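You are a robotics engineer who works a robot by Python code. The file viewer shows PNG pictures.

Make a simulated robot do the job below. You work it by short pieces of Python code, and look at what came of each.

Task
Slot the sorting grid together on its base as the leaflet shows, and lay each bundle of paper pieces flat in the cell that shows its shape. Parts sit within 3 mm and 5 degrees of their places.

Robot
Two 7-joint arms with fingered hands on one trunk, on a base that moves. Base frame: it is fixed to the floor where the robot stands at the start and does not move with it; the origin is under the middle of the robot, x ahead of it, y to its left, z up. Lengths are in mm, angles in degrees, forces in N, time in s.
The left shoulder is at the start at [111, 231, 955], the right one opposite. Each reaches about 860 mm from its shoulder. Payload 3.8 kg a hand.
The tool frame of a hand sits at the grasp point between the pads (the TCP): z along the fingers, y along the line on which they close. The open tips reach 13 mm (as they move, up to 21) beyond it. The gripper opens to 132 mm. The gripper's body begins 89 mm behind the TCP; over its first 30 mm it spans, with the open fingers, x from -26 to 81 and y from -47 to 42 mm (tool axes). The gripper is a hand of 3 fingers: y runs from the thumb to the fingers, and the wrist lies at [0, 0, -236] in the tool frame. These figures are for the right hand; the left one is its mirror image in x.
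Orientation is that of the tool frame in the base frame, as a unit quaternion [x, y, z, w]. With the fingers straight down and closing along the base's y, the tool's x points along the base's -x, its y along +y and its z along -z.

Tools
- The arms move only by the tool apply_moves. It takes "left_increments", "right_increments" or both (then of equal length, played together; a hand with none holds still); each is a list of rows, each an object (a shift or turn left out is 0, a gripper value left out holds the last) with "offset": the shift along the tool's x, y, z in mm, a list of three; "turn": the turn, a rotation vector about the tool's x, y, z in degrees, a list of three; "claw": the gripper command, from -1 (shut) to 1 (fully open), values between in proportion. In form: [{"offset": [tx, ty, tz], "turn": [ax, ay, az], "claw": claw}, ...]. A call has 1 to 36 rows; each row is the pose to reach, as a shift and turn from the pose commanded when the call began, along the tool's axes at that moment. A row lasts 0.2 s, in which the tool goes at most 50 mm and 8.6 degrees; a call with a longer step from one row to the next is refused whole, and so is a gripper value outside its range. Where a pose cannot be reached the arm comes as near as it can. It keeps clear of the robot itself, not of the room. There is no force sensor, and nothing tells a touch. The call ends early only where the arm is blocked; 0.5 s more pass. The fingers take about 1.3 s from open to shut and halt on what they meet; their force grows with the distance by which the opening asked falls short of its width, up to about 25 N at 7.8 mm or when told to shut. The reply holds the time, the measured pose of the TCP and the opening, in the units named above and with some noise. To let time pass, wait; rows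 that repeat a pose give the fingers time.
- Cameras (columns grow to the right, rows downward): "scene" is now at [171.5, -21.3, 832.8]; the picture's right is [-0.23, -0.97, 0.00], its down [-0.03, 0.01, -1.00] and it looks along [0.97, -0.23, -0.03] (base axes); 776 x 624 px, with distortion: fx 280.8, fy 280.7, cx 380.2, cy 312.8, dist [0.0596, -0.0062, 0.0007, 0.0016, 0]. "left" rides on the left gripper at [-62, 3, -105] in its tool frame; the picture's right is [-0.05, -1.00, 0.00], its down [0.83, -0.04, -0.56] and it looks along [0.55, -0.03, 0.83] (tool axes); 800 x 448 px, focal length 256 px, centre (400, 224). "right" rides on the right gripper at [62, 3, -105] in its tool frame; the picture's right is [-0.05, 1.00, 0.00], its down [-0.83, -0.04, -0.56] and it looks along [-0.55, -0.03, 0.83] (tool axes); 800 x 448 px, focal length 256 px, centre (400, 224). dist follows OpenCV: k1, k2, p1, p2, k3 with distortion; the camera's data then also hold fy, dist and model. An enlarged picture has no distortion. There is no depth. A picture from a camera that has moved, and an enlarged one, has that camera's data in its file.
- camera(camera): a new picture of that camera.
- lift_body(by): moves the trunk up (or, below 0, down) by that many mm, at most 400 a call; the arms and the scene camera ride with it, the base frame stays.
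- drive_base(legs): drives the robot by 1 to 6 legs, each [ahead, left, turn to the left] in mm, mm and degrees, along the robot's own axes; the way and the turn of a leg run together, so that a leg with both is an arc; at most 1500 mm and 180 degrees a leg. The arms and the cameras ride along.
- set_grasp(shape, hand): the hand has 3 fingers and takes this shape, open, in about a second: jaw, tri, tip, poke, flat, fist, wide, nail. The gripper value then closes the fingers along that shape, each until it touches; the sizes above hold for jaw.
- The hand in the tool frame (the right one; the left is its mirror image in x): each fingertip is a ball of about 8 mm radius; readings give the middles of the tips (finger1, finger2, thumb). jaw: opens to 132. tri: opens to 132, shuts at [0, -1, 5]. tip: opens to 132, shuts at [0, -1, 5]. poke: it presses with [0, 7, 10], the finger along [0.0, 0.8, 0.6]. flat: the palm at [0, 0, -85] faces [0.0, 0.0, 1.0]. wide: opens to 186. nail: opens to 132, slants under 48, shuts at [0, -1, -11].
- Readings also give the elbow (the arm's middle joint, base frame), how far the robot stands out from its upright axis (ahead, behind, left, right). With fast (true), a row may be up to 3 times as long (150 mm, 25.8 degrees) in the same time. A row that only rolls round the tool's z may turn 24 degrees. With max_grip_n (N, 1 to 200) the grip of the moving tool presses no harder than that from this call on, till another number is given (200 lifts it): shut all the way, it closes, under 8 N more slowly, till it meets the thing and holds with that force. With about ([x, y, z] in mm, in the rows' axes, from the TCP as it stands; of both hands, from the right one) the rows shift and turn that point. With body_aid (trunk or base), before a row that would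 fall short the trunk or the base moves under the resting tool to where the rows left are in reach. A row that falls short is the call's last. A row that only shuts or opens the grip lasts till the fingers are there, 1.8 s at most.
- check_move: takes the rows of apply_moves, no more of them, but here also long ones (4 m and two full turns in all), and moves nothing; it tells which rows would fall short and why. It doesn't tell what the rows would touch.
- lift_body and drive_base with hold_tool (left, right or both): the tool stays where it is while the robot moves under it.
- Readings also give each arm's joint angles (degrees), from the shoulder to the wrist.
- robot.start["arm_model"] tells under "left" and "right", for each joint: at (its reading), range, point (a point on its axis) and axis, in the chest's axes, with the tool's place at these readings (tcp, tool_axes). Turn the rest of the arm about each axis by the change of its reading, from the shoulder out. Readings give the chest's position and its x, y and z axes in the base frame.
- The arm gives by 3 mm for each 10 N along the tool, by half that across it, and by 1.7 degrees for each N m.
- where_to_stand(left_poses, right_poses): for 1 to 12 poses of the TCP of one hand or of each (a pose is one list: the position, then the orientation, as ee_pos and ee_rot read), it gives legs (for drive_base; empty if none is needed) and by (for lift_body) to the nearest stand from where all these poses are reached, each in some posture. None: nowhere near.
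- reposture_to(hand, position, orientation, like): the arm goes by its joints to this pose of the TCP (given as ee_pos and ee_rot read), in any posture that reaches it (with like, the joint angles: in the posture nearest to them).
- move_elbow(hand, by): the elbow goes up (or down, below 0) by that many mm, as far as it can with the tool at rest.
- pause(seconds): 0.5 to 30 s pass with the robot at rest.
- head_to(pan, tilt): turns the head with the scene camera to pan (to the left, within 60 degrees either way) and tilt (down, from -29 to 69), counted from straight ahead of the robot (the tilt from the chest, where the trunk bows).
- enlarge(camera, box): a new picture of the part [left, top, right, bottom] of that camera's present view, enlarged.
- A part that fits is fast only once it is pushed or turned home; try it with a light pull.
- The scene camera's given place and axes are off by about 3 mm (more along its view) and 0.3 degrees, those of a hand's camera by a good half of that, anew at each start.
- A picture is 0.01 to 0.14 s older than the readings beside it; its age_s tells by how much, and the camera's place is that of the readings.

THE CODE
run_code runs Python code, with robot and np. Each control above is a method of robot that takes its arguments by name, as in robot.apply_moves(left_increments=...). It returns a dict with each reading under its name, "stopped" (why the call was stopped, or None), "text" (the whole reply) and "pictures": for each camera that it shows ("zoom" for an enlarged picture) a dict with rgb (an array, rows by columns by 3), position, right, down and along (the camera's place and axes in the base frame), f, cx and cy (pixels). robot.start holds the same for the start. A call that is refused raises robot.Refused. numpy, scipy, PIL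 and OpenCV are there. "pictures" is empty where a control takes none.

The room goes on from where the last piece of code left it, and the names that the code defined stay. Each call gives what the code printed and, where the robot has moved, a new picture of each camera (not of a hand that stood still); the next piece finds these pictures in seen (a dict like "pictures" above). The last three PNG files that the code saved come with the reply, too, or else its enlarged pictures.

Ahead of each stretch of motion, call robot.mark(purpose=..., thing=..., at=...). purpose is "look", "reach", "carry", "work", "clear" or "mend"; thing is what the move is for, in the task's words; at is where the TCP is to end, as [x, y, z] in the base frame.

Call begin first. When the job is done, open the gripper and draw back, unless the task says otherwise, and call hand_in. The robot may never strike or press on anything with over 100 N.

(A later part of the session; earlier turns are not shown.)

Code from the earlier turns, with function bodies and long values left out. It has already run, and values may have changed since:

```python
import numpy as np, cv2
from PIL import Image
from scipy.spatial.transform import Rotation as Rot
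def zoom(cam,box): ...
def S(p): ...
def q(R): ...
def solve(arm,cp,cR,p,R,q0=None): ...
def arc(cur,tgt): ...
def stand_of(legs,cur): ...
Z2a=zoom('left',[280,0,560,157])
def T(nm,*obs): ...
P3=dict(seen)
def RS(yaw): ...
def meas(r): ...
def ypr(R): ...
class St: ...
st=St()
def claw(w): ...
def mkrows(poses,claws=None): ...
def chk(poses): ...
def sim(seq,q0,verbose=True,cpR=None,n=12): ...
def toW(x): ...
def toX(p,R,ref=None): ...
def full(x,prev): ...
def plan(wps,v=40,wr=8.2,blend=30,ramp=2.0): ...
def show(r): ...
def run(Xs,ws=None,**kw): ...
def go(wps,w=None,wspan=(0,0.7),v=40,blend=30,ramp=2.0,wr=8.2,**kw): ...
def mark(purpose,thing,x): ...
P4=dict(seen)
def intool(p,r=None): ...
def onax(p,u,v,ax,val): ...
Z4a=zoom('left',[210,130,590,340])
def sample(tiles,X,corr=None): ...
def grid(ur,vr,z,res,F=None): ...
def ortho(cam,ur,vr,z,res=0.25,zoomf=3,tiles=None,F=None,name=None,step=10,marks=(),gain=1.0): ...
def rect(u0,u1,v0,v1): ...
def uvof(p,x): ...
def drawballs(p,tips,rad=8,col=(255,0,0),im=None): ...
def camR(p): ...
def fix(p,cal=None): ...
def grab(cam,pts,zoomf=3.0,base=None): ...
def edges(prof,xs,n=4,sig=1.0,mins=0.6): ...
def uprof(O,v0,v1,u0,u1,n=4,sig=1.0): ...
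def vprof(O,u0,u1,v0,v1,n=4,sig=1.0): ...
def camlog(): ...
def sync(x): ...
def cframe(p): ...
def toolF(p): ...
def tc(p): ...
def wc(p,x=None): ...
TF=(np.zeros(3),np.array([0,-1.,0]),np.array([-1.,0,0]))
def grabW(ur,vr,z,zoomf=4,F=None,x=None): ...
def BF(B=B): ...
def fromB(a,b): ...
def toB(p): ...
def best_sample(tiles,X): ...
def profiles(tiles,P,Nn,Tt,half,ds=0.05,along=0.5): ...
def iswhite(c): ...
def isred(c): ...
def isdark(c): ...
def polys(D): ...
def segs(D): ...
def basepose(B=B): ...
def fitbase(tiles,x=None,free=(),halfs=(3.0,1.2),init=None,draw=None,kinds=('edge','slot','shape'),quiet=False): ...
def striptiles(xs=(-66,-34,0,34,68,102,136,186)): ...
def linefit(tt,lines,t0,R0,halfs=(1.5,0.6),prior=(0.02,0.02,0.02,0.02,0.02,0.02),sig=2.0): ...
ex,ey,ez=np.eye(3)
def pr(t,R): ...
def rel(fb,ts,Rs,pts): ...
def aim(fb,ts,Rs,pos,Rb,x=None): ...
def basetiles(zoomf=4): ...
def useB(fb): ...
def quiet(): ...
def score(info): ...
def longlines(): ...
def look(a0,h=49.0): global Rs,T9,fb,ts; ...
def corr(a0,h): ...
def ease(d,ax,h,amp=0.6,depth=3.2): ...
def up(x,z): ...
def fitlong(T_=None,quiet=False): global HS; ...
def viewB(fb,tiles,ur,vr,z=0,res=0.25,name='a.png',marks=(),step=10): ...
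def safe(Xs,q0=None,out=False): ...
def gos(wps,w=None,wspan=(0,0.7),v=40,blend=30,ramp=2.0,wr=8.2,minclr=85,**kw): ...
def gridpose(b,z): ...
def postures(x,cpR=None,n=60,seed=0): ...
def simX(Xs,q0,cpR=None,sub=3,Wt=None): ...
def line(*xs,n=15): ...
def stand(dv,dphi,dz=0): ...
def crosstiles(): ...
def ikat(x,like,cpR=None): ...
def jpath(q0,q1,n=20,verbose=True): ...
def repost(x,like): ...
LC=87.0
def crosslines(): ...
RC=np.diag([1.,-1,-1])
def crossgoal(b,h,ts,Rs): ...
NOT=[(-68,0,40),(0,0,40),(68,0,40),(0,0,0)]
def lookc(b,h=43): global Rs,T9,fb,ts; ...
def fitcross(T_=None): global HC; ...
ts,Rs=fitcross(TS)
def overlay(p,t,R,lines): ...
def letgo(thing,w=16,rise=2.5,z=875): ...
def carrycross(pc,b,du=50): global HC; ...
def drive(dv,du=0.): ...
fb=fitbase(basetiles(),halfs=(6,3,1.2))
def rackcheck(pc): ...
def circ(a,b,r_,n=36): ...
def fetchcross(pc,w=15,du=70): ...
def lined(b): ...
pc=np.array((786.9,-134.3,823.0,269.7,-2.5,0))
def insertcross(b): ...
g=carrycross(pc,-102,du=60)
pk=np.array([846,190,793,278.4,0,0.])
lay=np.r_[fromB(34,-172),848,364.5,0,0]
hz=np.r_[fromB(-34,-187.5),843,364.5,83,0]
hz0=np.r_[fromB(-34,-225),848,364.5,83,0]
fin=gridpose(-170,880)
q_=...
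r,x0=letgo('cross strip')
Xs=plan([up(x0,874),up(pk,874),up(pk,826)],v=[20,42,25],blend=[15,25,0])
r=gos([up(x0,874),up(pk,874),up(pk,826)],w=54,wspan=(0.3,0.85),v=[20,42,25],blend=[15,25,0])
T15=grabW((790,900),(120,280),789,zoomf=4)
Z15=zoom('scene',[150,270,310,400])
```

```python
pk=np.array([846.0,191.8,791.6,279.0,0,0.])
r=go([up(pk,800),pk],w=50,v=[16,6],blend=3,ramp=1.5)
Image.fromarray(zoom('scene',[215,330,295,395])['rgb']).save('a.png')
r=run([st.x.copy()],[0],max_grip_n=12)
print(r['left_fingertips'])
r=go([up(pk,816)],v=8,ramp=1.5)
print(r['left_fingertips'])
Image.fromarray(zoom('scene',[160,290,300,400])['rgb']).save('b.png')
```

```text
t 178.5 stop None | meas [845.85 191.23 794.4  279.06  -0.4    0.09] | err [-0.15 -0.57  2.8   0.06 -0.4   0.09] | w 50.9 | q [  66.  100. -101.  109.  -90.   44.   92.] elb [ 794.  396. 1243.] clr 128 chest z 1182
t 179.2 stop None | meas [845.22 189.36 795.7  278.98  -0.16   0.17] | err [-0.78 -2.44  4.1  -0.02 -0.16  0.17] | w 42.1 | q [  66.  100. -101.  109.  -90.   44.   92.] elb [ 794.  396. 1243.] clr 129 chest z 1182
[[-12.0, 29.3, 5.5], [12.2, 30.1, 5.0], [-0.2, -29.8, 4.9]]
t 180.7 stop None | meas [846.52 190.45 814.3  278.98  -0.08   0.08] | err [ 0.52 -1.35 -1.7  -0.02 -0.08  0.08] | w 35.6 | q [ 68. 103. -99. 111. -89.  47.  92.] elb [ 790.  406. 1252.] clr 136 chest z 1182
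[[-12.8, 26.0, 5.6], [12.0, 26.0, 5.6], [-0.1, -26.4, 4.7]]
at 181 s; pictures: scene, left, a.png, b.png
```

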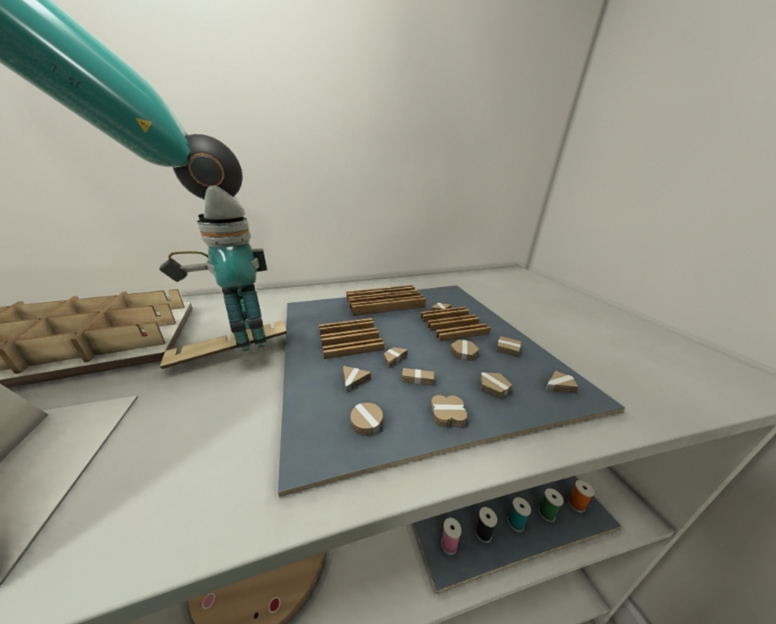

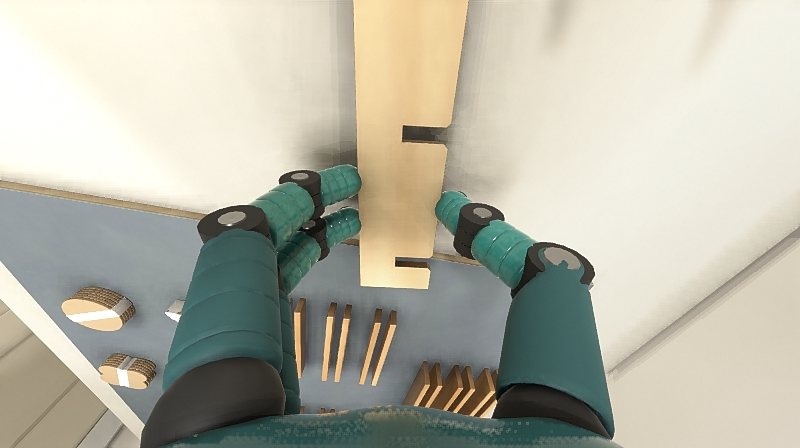

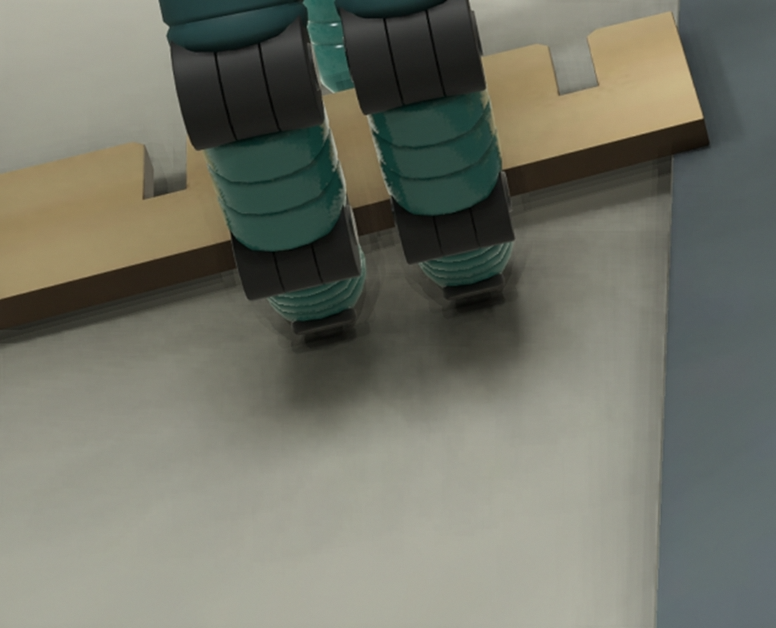

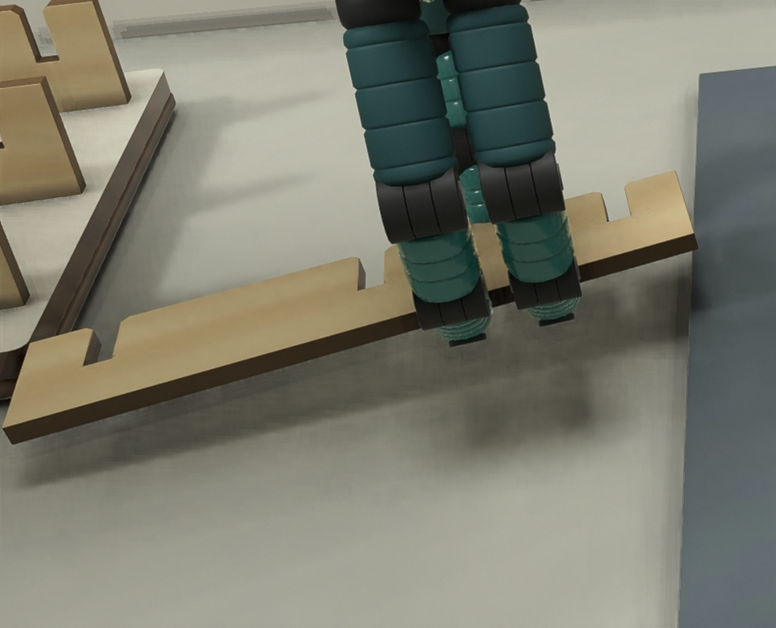

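```python
def flatlines():
    L=[]
    for X in np.r_[np.arange(-40,10,3.),np.arange(62,85,3.)]:L.append(((X,20,0),ex,ey,0,'top'))
    for X in np.r_[np.arange(-40,-8,3.),np.arange(8,20,3.),np.arange(54,60,3.),np.arange(76,85,3.)]:L.append(((X,-20,0),ex,-ey,0,'bot'))
    for y in np.arange(-17,18,3.):L.append(((LC,y,0),ey,ex,0,'end'))
    for y in np.arange(-16,-2,2.):L.append(((-3.4,y,0),ey,ex,0,'n0'));L.append(((64.6,y,0),ey,ex,0,'n1'))
    return L
base_=robot.camera(camera='left')['pictures']['left'];TS=[base_]+[zoom('left',b) for b in ([335,0,495,90],[335,80,495,170],[320,150,480,240],[320,220,480,310])]
tt=[tc(t) for t in TS]
O=ortho('left',(-30,30),(-60,80),-2,res=0.15,tiles=tt,F=TF,name='o1.png')
best=None
for z_ in (0,2,4):
  for p_ in (-2.5,-4):
    t,R,info=linefit(tt,flatlines(),np.array([-34,0,z_]),Rot.from_rotvec(np.radians([0,-p_,0])).as_matrix(),halfs=(3,1.5,0.6))
    s=sum(v[0] for v in info.values() if abs(v[1])<0.3 and v[2]<0.2)
    if best is None or s>best[0]:best=(s,t,R,info)
s,tf,Rf,info=best;print(pr(tf,Rf),{str(k):v for k,v in info.items()},'face z at grip',(tf+Rf@[34,0,0])[2])
```

```text
t [-35.05  -0.32   5.83]  pitch -5.32 yaw 0.165 lean -0.80 {'top': (25, -0.01, 0.02), 'bot': (20, -0.04, 0.08), 'end': (12, -0.0, 0.02), 'n0': (7, -0.02, 0.02), 'n1': (7, 0.12, 0.02)} face z at grip 2.6749402718337856
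at 181 s; pictures: o1.png
```

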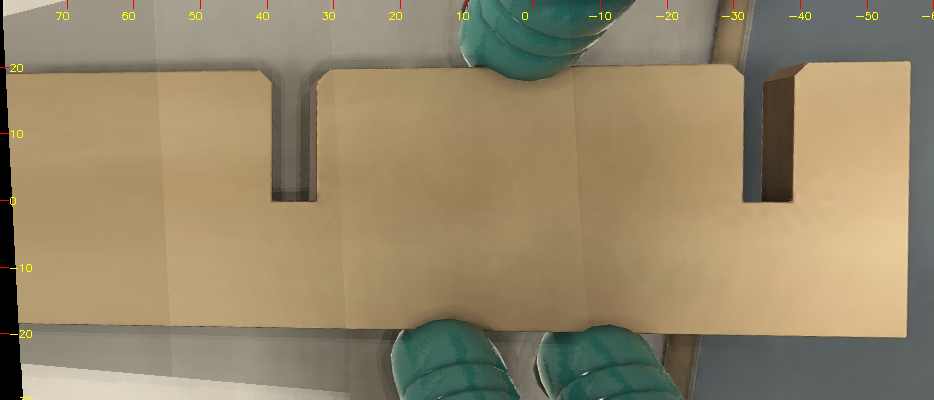

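```python
bp,bR=basepose();R=bR@RC@Rf.T;g=toX(bp+bR@np.array([0,-172,46+16.])-R@tf,R,364);print(g)
mark('mend','cross strip',up(g,g[2]-16))
r=gos([up(pk,885),up(g,885),g],v=[16,24,8],wr=6,blend=[15,5,0],ramp=2.5)
def fitflat(t0,R0):
    base_=robot.camera(camera='left')['pictures']['left'];TS=[base_]+[zoom('left',b) for b in ([335,0,495,90],[335,80,495,170],[320,150,480,240],[320,220,480,310])];tt=[tc(t) for t in TS];best=None
    for p_ in (0,-2,-4,-7,2):
        Rp=Rot.from_rotvec([0,np.radians(-p_),0]).as_matrix();piv=np.array([0,0,5.])
        t,R,info=linefit(tt,flatlines(),piv+Rp@(t0-piv),Rp@R0,halfs=(3,1.5,0.6))
        s=sum(v[0] for v in info.values() if abs(v[1])<0.3 and v[2]<0.2)
        if best is None or s>best[0]:best=(s,t,R,info)
    s,t,R,info=best;print(pr(t,R),{str(k):v for k,v in info.items()},'face z at grip',(t+R@[34,0,0])[2]);return t,R
T9=basetiles();fb=fitbase(T9,halfs=(5,3,1.2));tf,Rf=fitflat(tf,Rf)
print(rel(fb,tf,Rf,[(-68,0,6),(0,0,6),(68,0,6),(0,20,6)]))
Image.fromarray(zoom('scene',[20,230,220,390])['rgb']).save('b.png')
```

```text
[978.24 349.63 864.26 364.59  -0.8   -5.33]
t 185.6 stop None | meas [977.96 348.96 862.9  364.75  -0.67  -5.24] | err [-0.28 -0.67 -1.36  0.16  0.13  0.09] | w 35.6 | q [  59.  110. -101.   77.  -49.   56.  119.] elb [ 771.  439. 1270.] clr 199 chest z 1182
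base fit n 135 mad 0.038 | centre [929.87 517.91 798.49] yaw 4.373 tilt [-0.29 -0.45] {} {'circle': 24, 'clover0': 12, 'clover1': 1, 'clover2': 12, 'clover3': 1, 'diamond': 29, 'rect': 30, 'tri': 26}
t [-35.03  -0.54   5.96]  pitch -5.62 yaw 0.334 lean -0.60 {'top': (25, 0.0, 0.02), 'bot': (20, 0.0, 0.02), 'end': (12, -0.02, 0.03), 'n0': (7, -0.01, 0.01), 'n1': (7, 0.06, 0.01)} face z at grip 2.6304563230811198
[[ -68.3  -171.5    55.05]
 [  -0.3  -171.6    55.74]
 [  67.7  -171.69   56.43]
 [  -0.33 -191.6    55.65]]
at 186 s; pictures: scene, left, b.png
```

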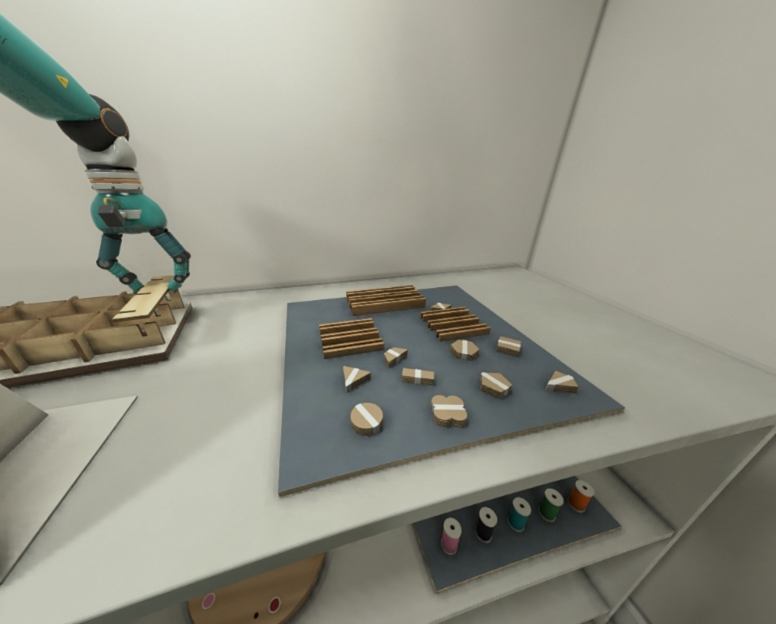

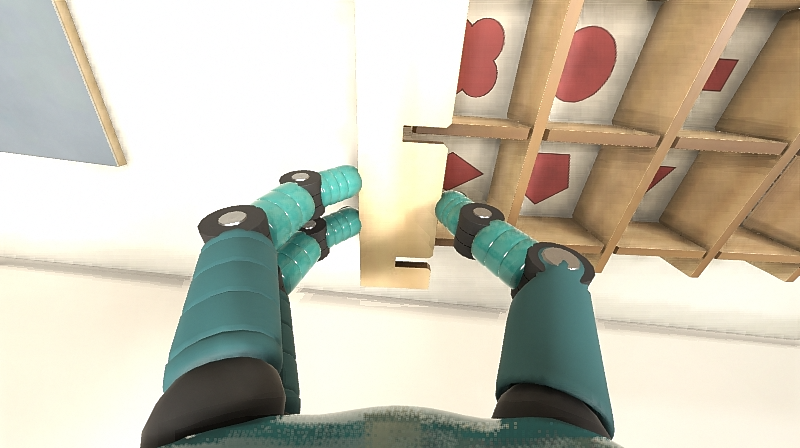

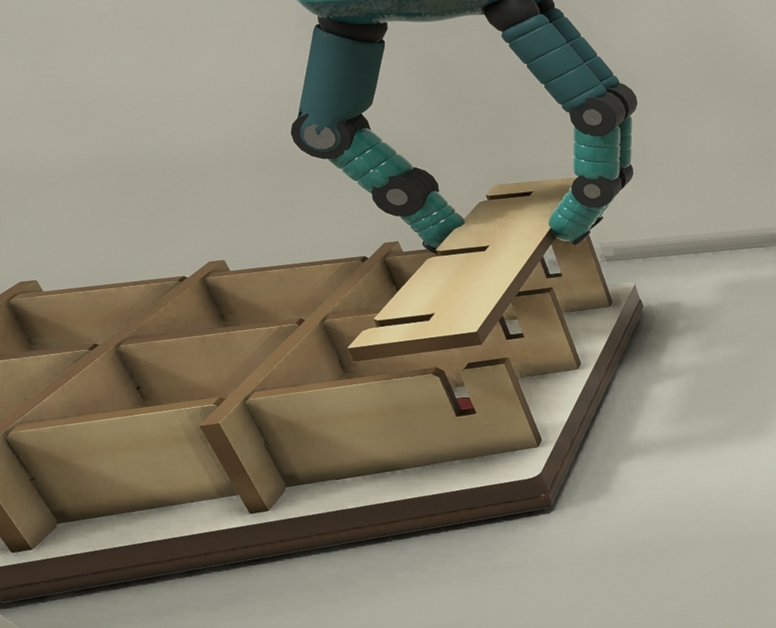

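```python
g=aim(fb,tf,Rf,(6,-172,46),RC);g[3:]=st.x[3:];print(g-st.x)
r=go([up(g,g[2]+5),up(g,g[2]-0.8)],v=[6,3],blend=[2,0],ramp=1.5)
x0=st.x.copy()
r=run([x0,x0],[42,52],max_grip_n=200)
Image.fromarray(zoom('scene',[20,230,220,390])['rgb']).save('b.png')
```

```text
[  6.32   0.04 -16.13   0.     0.     0.  ]
t 187.3 stop None | meas [984.07 349.53 846.5  364.75  -0.67  -5.24] | err [-0.49 -0.14 -0.83  0.16  0.13  0.09] | w 35.6 | q [  58.  108. -102.   74.  -46.   54.  117.] elb [ 778.  433. 1260.] clr 191 chest z 1182
t 188.5 stop None | meas [984.17 349.55 846.5  364.75  -0.67  -5.24] | err [-0.39 -0.12 -0.83  0.16  0.13  0.09] | w 51.4 | q [  58.  108. -102.   74.  -46.   54.  117.] elb [ 778.  433. 1260.] clr 191 chest z 1182
at 188 s; pictures: scene, left, b.png
```

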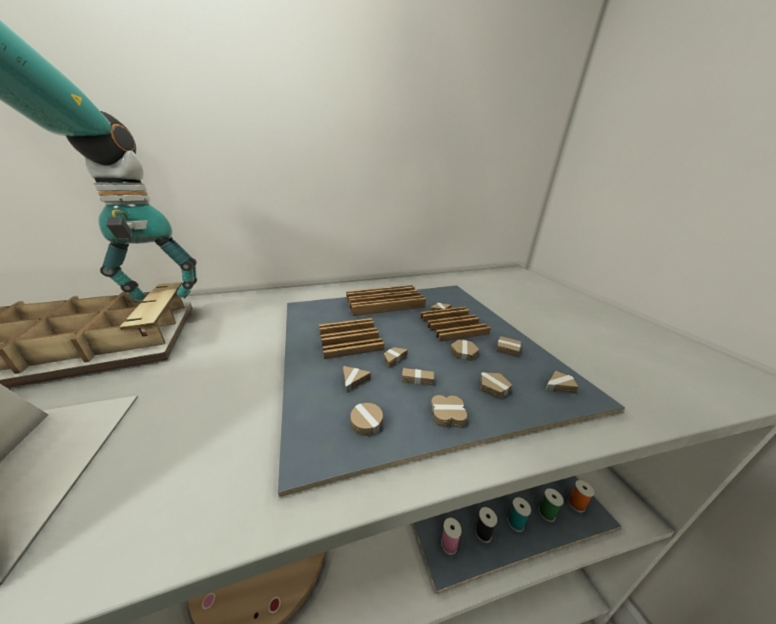

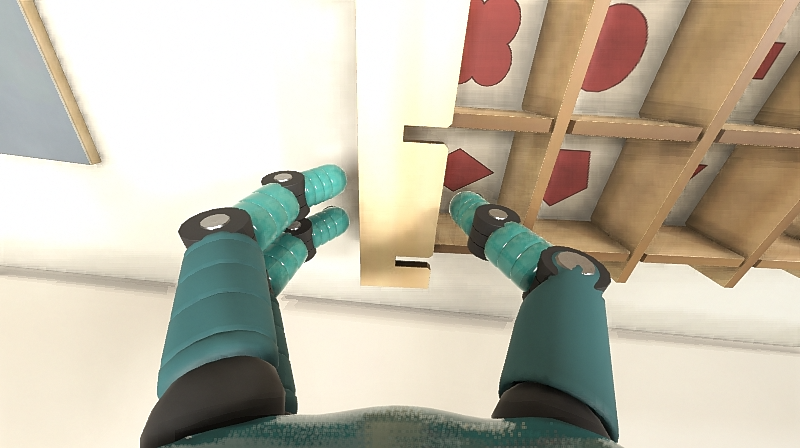

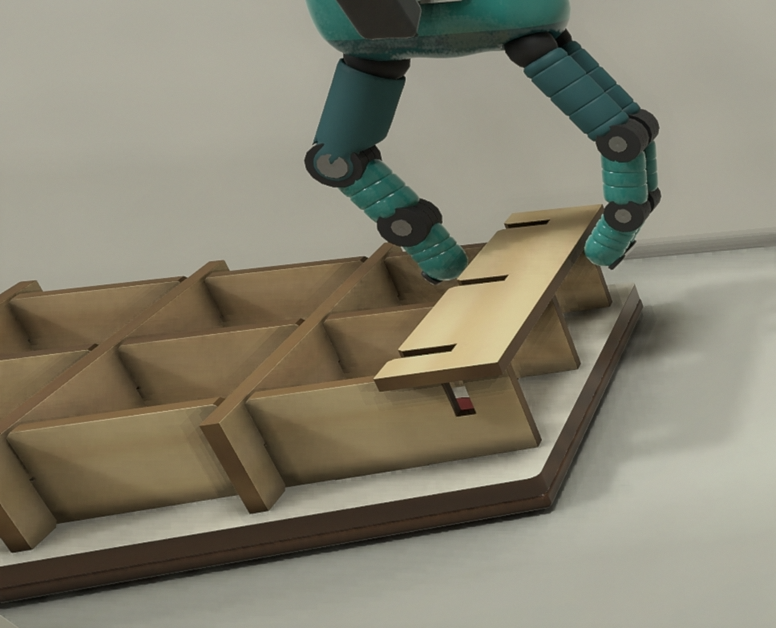

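```python
T9=basetiles();fb=fitbase(T9,halfs=(5,3,1.2));tf,Rf=fitflat(tf,Rf)
print(rel(fb,tf,Rf,[(-68,20,3),(0,20,3),(68,20,3),(0,0,3)]))
hz0=np.r_[fromB(-31,-216),844,364.5,83,0];hz=np.r_[fromB(-31,-187.5),842.5,364.5,83,0]
x0=st.x.copy()
wps=[up(x0,878),np.r_[fromB(0,-212),885,364.5,45,0],np.r_[fromB(-31,-222),860,364.5,78,0],hz0];kw=dict(v=[15,30,25,12],blend=[10,40,10,0],wr=7.5)
Xs=plan(wps,**kw);print(len(Xs))
for k in range(2,len(Xs)+1,2):print(Xs[k-1].round(),safe(Xs[:k]))
print(safe(np.vstack([Xs,line(hz0,hz)])),chk([toW(x) for x in np.vstack([Xs,line(hz0,hz,n=3)])]).split('\n')[0]);quiet()
```

```text
base fit n 108 mad 0.055 | centre [930.07 518.25 798.28] yaw 4.361 tilt [-0.3  -0.39] {} {'circle': 18, 'clover0': 12, 'clover1': 2, 'clover2': 6, 'diamond': 38, 'rect': 20, 'slot': 1, 'tri': 11}
t [-35.08  -0.75   6.15]  pitch -5.37 yaw 0.508 lean -0.55 {'top': (25, -0.0, 0.02), 'bot': (20, -0.0, 0.02), 'end': (12, -0.02, 0.02), 'n0': (7, -0.02, 0.01), 'n1': (7, 0.1, 0.02)} face z at grip 2.9622295568208705
[[ -62.29 -191.71   41.55]
 [   5.71 -191.99   41.97]
 [  73.71 -192.28   42.38]
 [   5.79 -171.99   42.02]]
16
[985. 350. 862. 365.  -1.  -5.] (192, np.float64(0.0), array([  59.,  109., -101.,   75.,  -47.,   56.,  117.]), array([ 774.,  437., 1267.]))
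[977. 342. 879. 365.   8.  -4.] (192, np.float64(0.0), array([ 62., 109., -97.,  80., -63.,  64., 131.]), array([ 775.,  434., 1270.]))
[965. 328. 881. 365.  22.  -3.] (186, np.float64(0.0), array([ 65., 103., -94.,  82., -78.,  76., 146.]), array([ 789.,  408., 1254.]))
[953. 315. 884. 365.  36.  -1.] (170, np.float64(0.0), array([ 68.,  95., -95.,  81., -87.,  89., 155.]), array([ 803.,  369., 1232.]))
[941. 305. 880. 365.  51.  -0.] (148, np.float64(0.0), array([ 69.,  85., -98.,  76., -91., 100., 160.]), array([ 812.,  321., 1201.]))
[928. 300. 870. 364.  65.   0.] (123, np.float64(0.0), array([  67.,   74., -101.,   66.,  -93.,  110.,  161.]), array([ 809.,  272., 1160.]))
[916. 297. 855. 364.  79.   0.] (110, np.float64(0.0), array([  66.,   60., -111.,   52.,  -91.,  115.,  157.]), array([ 791.,  221., 1109.]))
[915. 301. 844. 364.  83.   0.] (106, np.float64(0.0), array([  64.,   55., -115.,   45.,  -89.,  115.,  155.]), array([ 780.,  208., 1086.]))
(99, np.float64(0.0), array([  63.,   60., -115.,   51.,  -89.,  113.,  158.]), array([ 790.,  229., 1098.])) every row is in reach
at 188 s; pictures: scene, z.png
```

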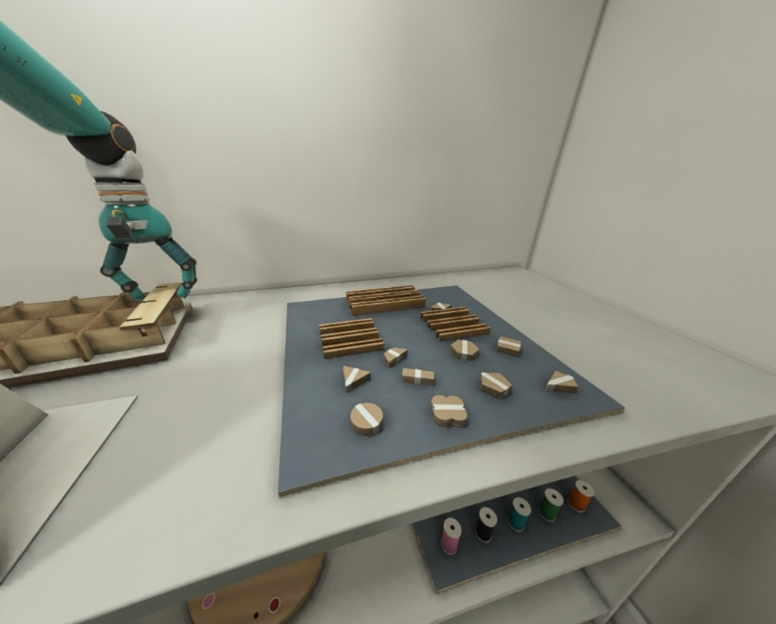

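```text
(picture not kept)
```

```python
mark('mend','cross strip',hz)
r=go(wps,w=19,wspan=(0.25,0.8),**kw)
print(r['left_fingertips'])
Image.fromarray(zoom('scene',[90,260,290,400])['rgb']).save('b.png')
TS=crosstiles()
O=ortho('left',(-25,25),(-135,70),-24,res=0.15,tiles=[tc(t) for t in TS],F=TF,name='o1.png')
```

```text
t 192.0 stop None | meas [915.13 298.93 842.6  364.26  82.85  -0.01] | err [-0.32 -1.81 -1.4  -0.24 -0.15 -0.01] | w 19.5 | q [  65.   55. -116.   44.  -88.  114.  154.] elb [ 778.  207. 1089.] clr 109 chest z 1182
[[-11.8, 17.2, 5.6], [12.6, 17.2, 5.2], [-0.3, -18.7, 3.6]]
at 192 s; pictures: scene, left, b.png, o1.png
```

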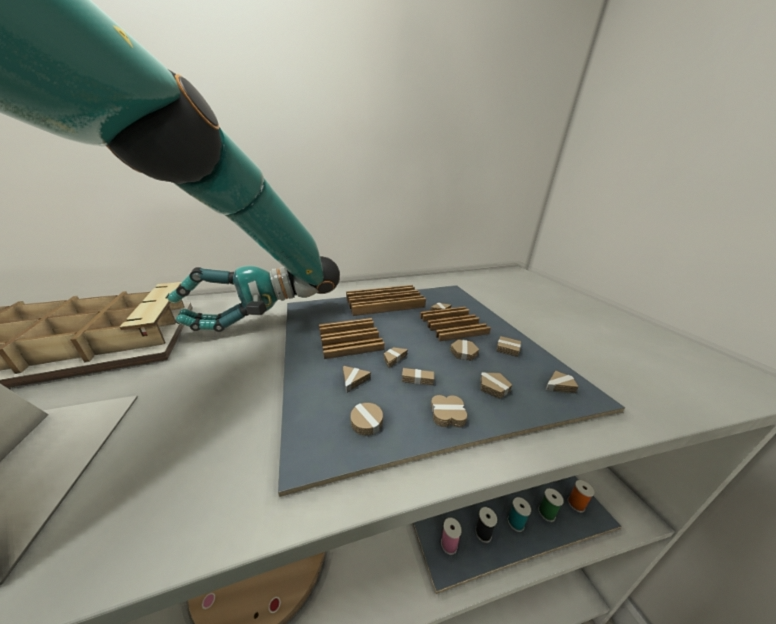

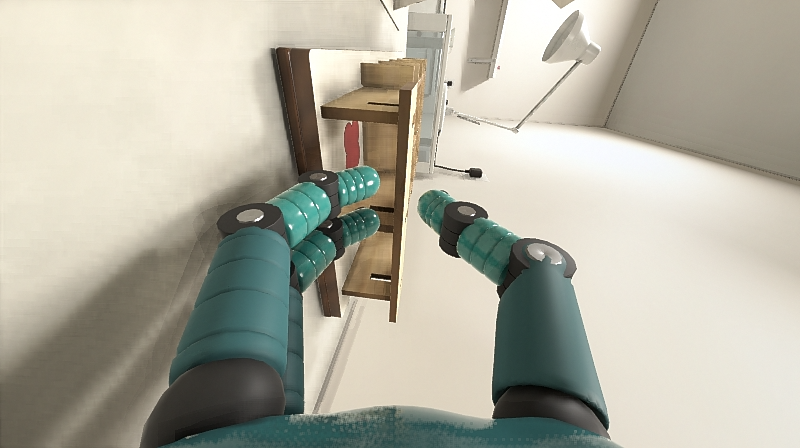

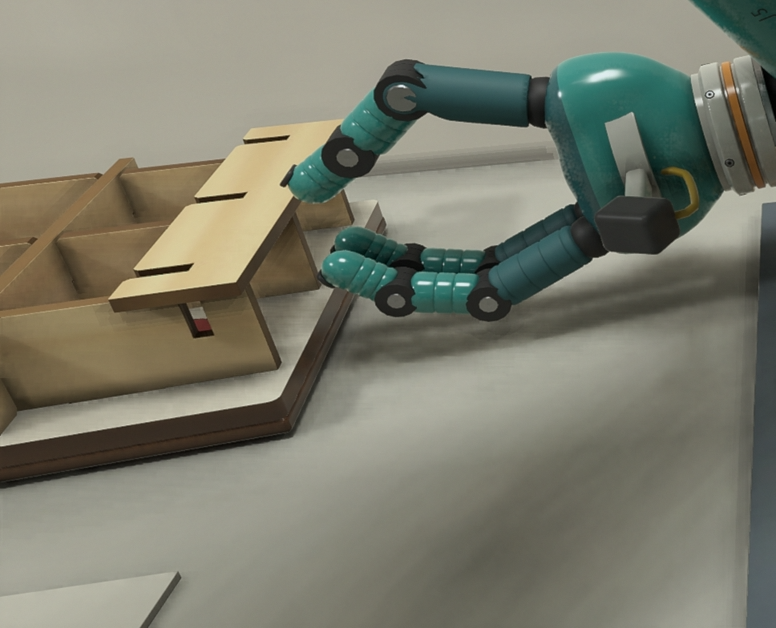

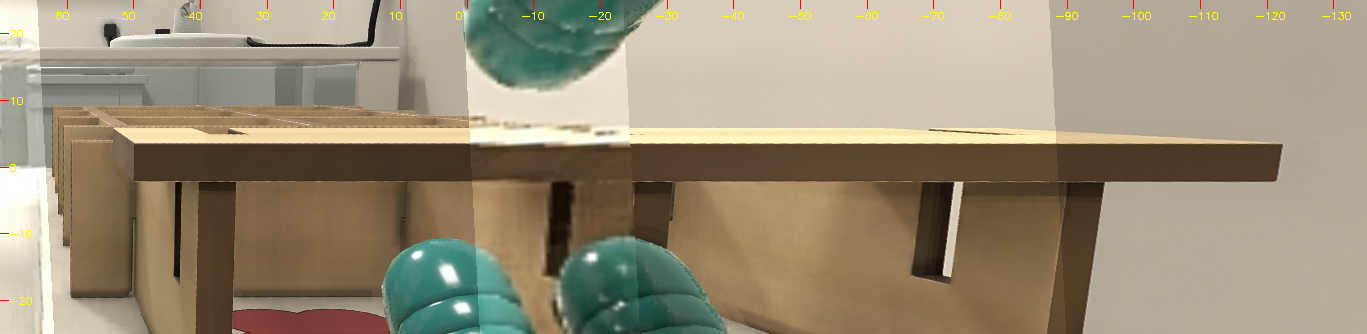

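```python
t,R,info=linefit([tc(t) for t in TS],[l for l in crosslines() if l[4]!='n_bot'],np.array([36.7,-0.7,25.5]),Rot.from_rotvec(np.radians([7,-0.3,0])).as_matrix(),prior=(0.02,0.02,0.1,0.1,0.1,0.02))
print(pr(t,R),{str(k):v for k,v in info.items()})
tp,tR=toW(st.x);pg=tp+tR@(t+R@[-36.5,0,0]);goal=pg-tR@np.array([0,0.6,-5.0])
hz=np.r_[S(goal),st.x[3:]];print(hz,hz-st.x,toB(goal))
r=gos([hz],w=16,v=9,ramp=1.5,minclr=80)
Image.fromarray(zoom('scene',[90,260,290,400])['rgb']).save('b.png')
```

```text
t [37.13 -0.76 25.34]  pitch 0.17 yaw 0.040 lean -7.09 {'top+': (47, -0.0, 0.07), 'wall': (17, -0.01, 0.04), 'n_top': (4, -0.02, 0.0), 'end': (4, -0.0, 0.0)}
[913.71 330.86 841.69 364.5   83.     0.  ] [-1.74 30.13 -2.31  0.    0.    0.  ] [ -30.37 -185.83  841.69]
t 193.3 stop None | meas [913.73 329.8  840.4  364.27  82.7    0.13] | err [ 0.02 -1.06 -1.29 -0.23 -0.3   0.13] | w 16.9 | q [  64.   60. -116.   52.  -89.  112.  158.] elb [ 790.  225. 1098.] clr 100 chest z 1182
at 193 s; pictures: scene, left, b.png
```

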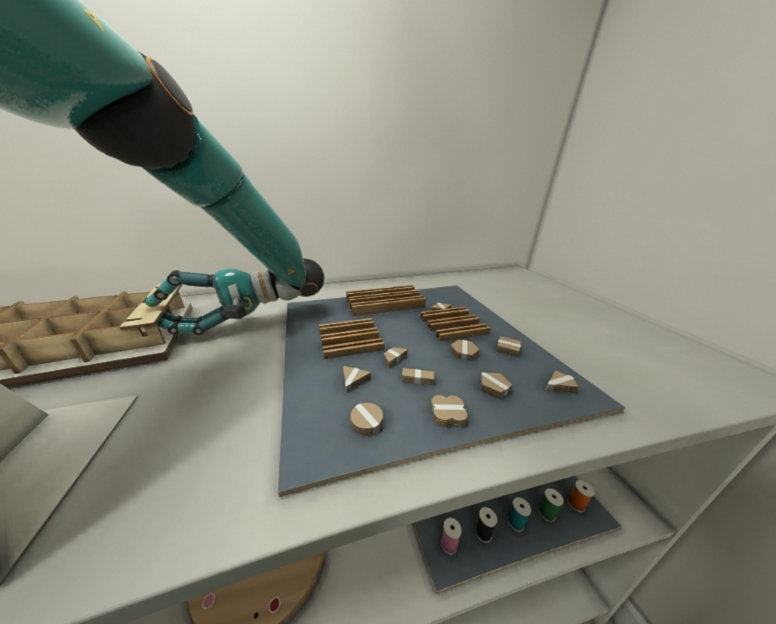

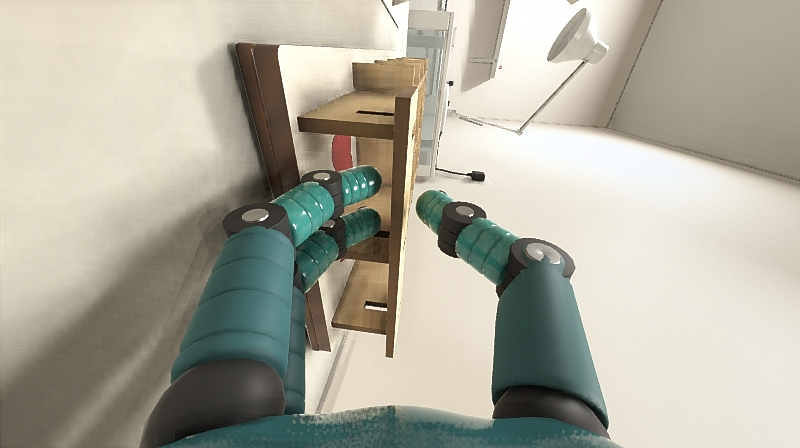

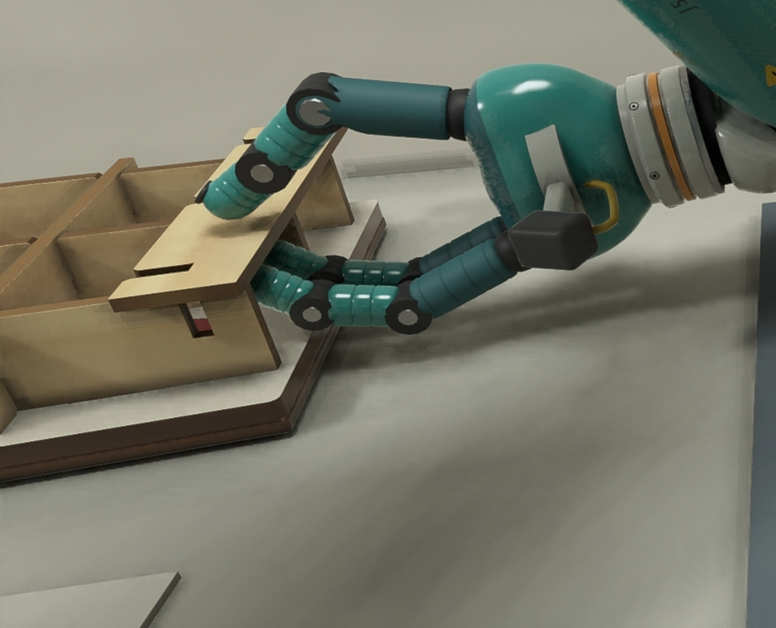

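```python
HC=(np.array([36.8,0.5,-6.0]),Rot.from_rotvec(np.radians([5.0,-0.8,0.0])).as_matrix())
g=crossgoal(-170,51,*HC);g[5]-=0.33;print(g)
wps=[up(hz,866),np.r_[(hz[:2]+g[:2])/2,894,364.5,45,0],up(g,896),g];kw=dict(v=[10,25,25,10],blend=[8,40,8,0],wr=6.5,ramp=2.5)
Xs=plan(wps,**kw);print(len(Xs),safe(Xs),chk([toW(x) for x in Xs]).split('\n')[0])
mark('mend','cross strip',up(g,832))
r=run([st.x.copy()],[0])
r=gos(wps,minclr=80,**kw)
if r['left_grip_width']>1:g=lookc(-170,h=44)
Image.fromarray(zoom('scene',[20,230,220,390])['rgb']).save('b.png')
```

```text
[906.14 346.1  884.17 364.53  -5.     0.47]
19 (100, np.float64(0.0), array([  81.,  128., -116.,  105.,  -69.,   48.,  136.]), array([ 712.,  512., 1298.])) every row is in reach
t 194.7 stop None | meas [913.75 329.7  840.4  364.27  82.7    0.13] | err [ 0.05 -1.16 -1.29 -0.23 -0.3   0.13] | w 3.6 | q [  64.   60. -116.   51.  -89.  112.  158.] elb [ 790.  225. 1098.] clr 100 chest z 1182
t 198.8 stop None | meas [905.95 344.41 885.   364.58  -4.9    0.66] | err [-0.19 -1.68  0.83  0.05  0.1   0.19] | w 3.3 | q [  82.  128. -116.  105.  -70.   48.  137.] elb [ 711.  513. 1296.] clr 170 chest z 1181
base fit n 243 mad 0.025 | centre [928.95 519.02 797.02] yaw 4.420 tilt [-0.44 -0.36] {} {'circle': 28, 'clover0': 3, 'clover1': 11, 'clover2': 12, 'clover3': 12, 'edge': 115, 'rect': 40, 'slot': 1, 'trap': 1, 'tri': 20}
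cross t [36.75  0.64 -5.8 ]  pitch 1.41 yaw 0.426 lean -6.06 top at grip -6.6 score 27.9 {}
[ -68.39 -169.8    52.76   -0.4  -170.29   52.21   67.6  -170.77   51.67   -0.08 -171.29   92.2 ]
corr [ 0.01  0.81 -8.49  0.47 -1.43  0.44]
at 199 s; pictures: scene, left, b.png
```

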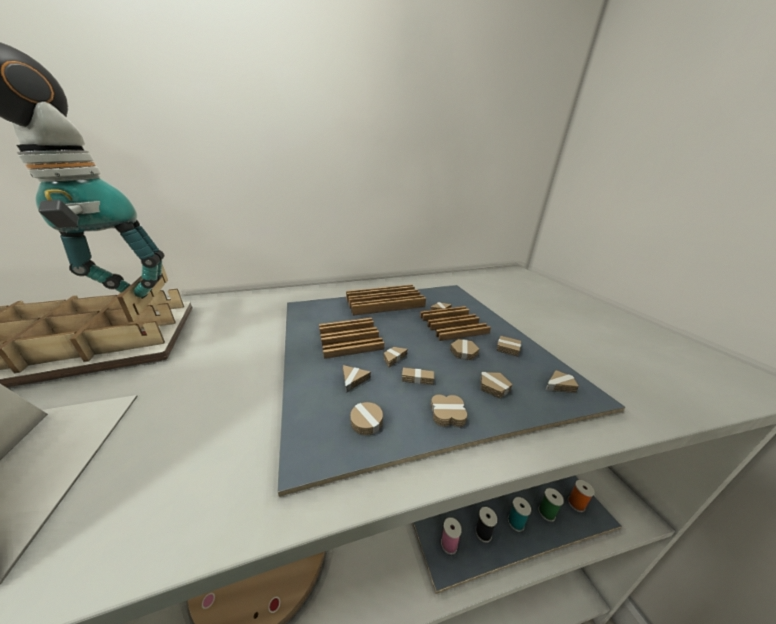

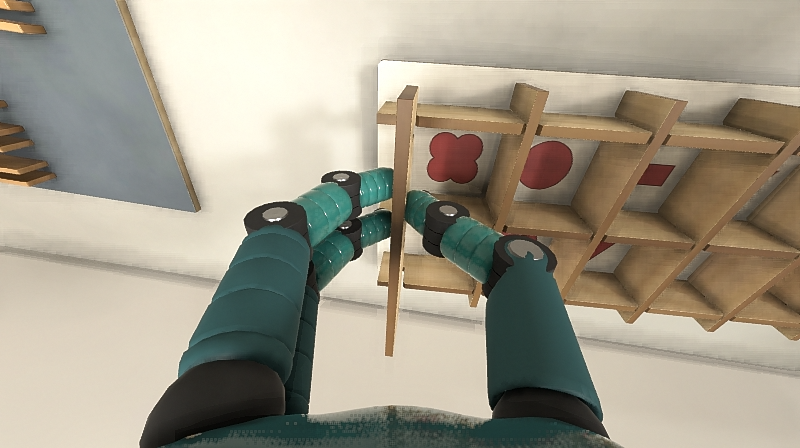

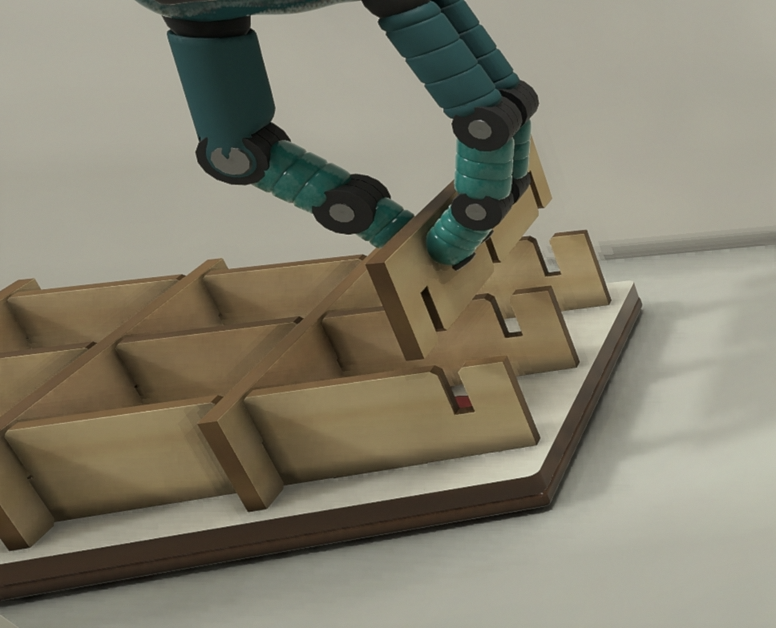

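```python
print(insertcross(-170))
Image.fromarray(zoom('scene',[20,230,220,390])['rgb']).save('b.png')
```

```text
t 200.6 stop None | meas [906.54 346.48 861.3  365.07  -6.13   1.17] | err [ 0.39 -0.42  1.62  0.07  0.3   0.26] | w 3.3 | q [  84.  126. -123.  104.  -70.   42.  136.] elb [ 719.  508. 1289.] clr 156 chest z 1182
base fit n 233 mad 0.022 | centre [929.67 518.18 796.84] yaw 4.429 tilt [-0.71 -0.55] {} {'circle': 20, 'clover0': 2, 'clover1': 10, 'clover2': 8, 'clover3': 8, 'diamond': 22, 'edge': 105, 'rect': 30, 'slot': 25, 'tri': 3}
cross t [36.76  0.66 -5.8 ]  pitch 1.44 yaw 0.537 lean -5.68 top at grip -6.7 score 27.9 {}
[ -68.69 -169.25   27.33   -0.69 -169.34   27.62   67.3  -169.43   27.91   -0.86 -169.21   67.62]
corr [  0.58  -1.04 -27.46   0.12   0.19  -0.24]
t 202.3 stop None | meas [906.85 346.95 831.   365.19  -6.36   1.18] | err [0.12 1.09 1.29 0.19 0.07 0.27] | w 3.5 | q [  82.  121. -127.  102.  -67.   36.  135.] elb [ 737.  489. 1284.] clr 147 chest z 1182
base fit n 119 mad 0.015 | centre [930.28 518.29 795.51] yaw 4.366 tilt [-0.68 -0.24] {} {'circle': 16, 'clover0': 3, 'clover1': 1, 'clover2': 3, 'clover3': 5, 'diamond': 4, 'edge': 87}
cross t [36.85  0.72 -5.89]  pitch 1.79 yaw 0.416 lean -6.18 top at grip -6.9 score 27.9 {}
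[ -68.45 -170.01    0.16   -0.45 -169.93   -0.01   67.55 -169.84   -0.17   -0.35 -169.92   39.99]
corr [ 0.37 -0.   -0.09 -0.02  0.    0.14]
True
at 202 s; pictures: scene, left, b.png
```

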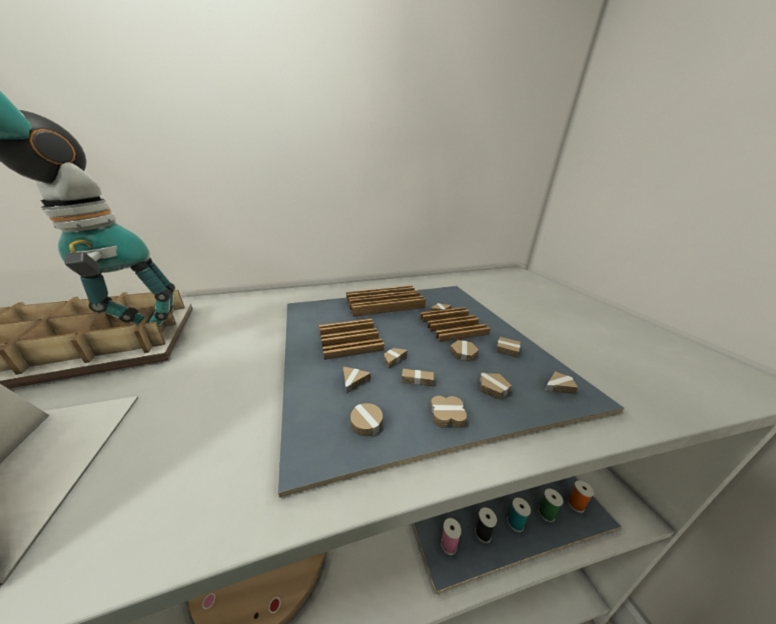

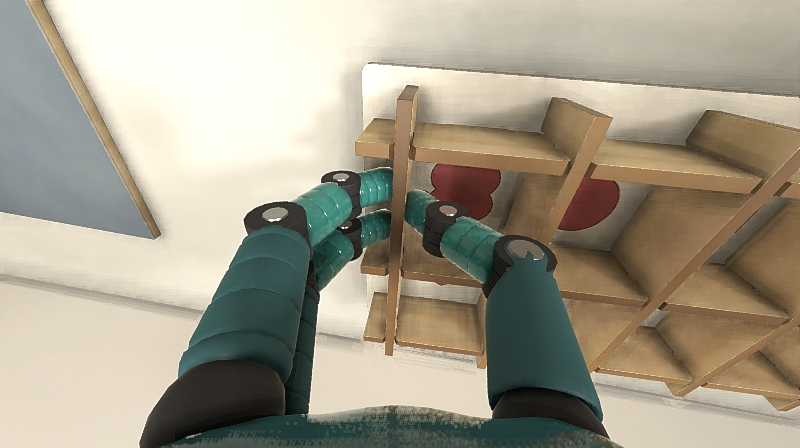

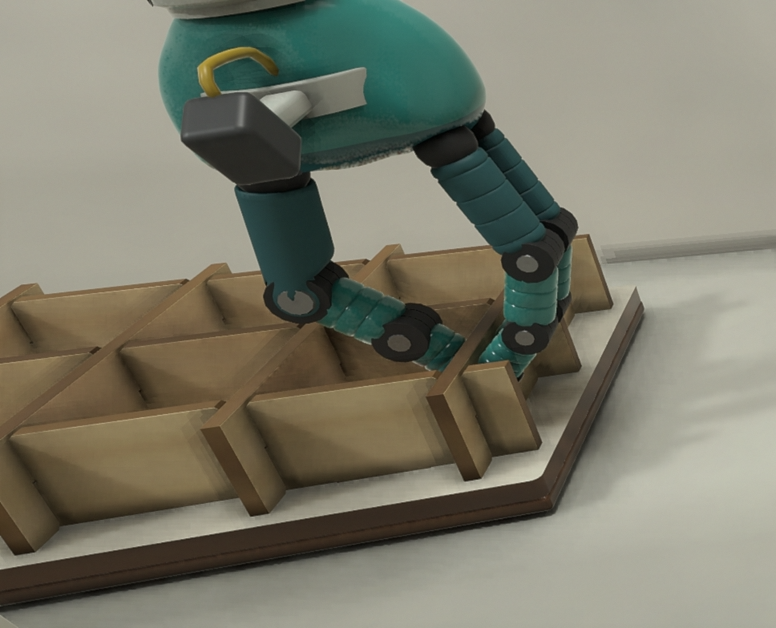

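```python
c=tc(P4['left']);FP={}
for w_,pts in {2.3:((340,177),(273,214),(446,209),(523,248)),14.8:((322,177),(254,216),(464,211),(540,253)),35.6:((299,176),(231,218),(482,213),(562,259)),52.4:((280,177),(212,223),(499,214),(577,263))}.items():
    FP[w_]=np.array([onax(c,*uv,0,x_)[1:] for uv,x_ in zip(pts,(-21.3,-22.5,-9.3,-10.5))]);print(w_,FP[w_].ravel())
ZS=[zoom('scene',b) for b in ([335,335,465,440],[435,325,585,430],[400,285,490,350])]
O=ortho('left',(590,780),(-260,80),801,res=0.25,tiles=[fix(P3['left']),fix(Z2a)],name='o1.png')
O=ortho('left',(850,925),(-215,-120),801,res=0.12,tiles=[wc(t,np.array([915.04,-67.77,889.6,270.13,-0.03,-0.32])) for t in (P4['left'],Z4a)],name='a.png',step=5)
Image.fromarray(np.hstack([ZS[0]['rgb'],ZS[1]['rgb']])).save('b.png')
```

```text
2.3 [ 24.47 -11.57  37.89 -43.05 -19.96 -12.55 -42.34 -39.02]
14.8 [ 31.42 -12.4   42.7  -44.56 -27.52 -13.57 -47.17 -41.36]
35.6 [ 40.44 -12.49  48.4  -46.1  -34.99 -14.58 -53.27 -44.02]
52.4 [ 47.19 -14.28  51.98 -48.95 -42.21 -14.79 -57.28 -45.71]
at 202 s; pictures: o1.png, a.png, b.png
```

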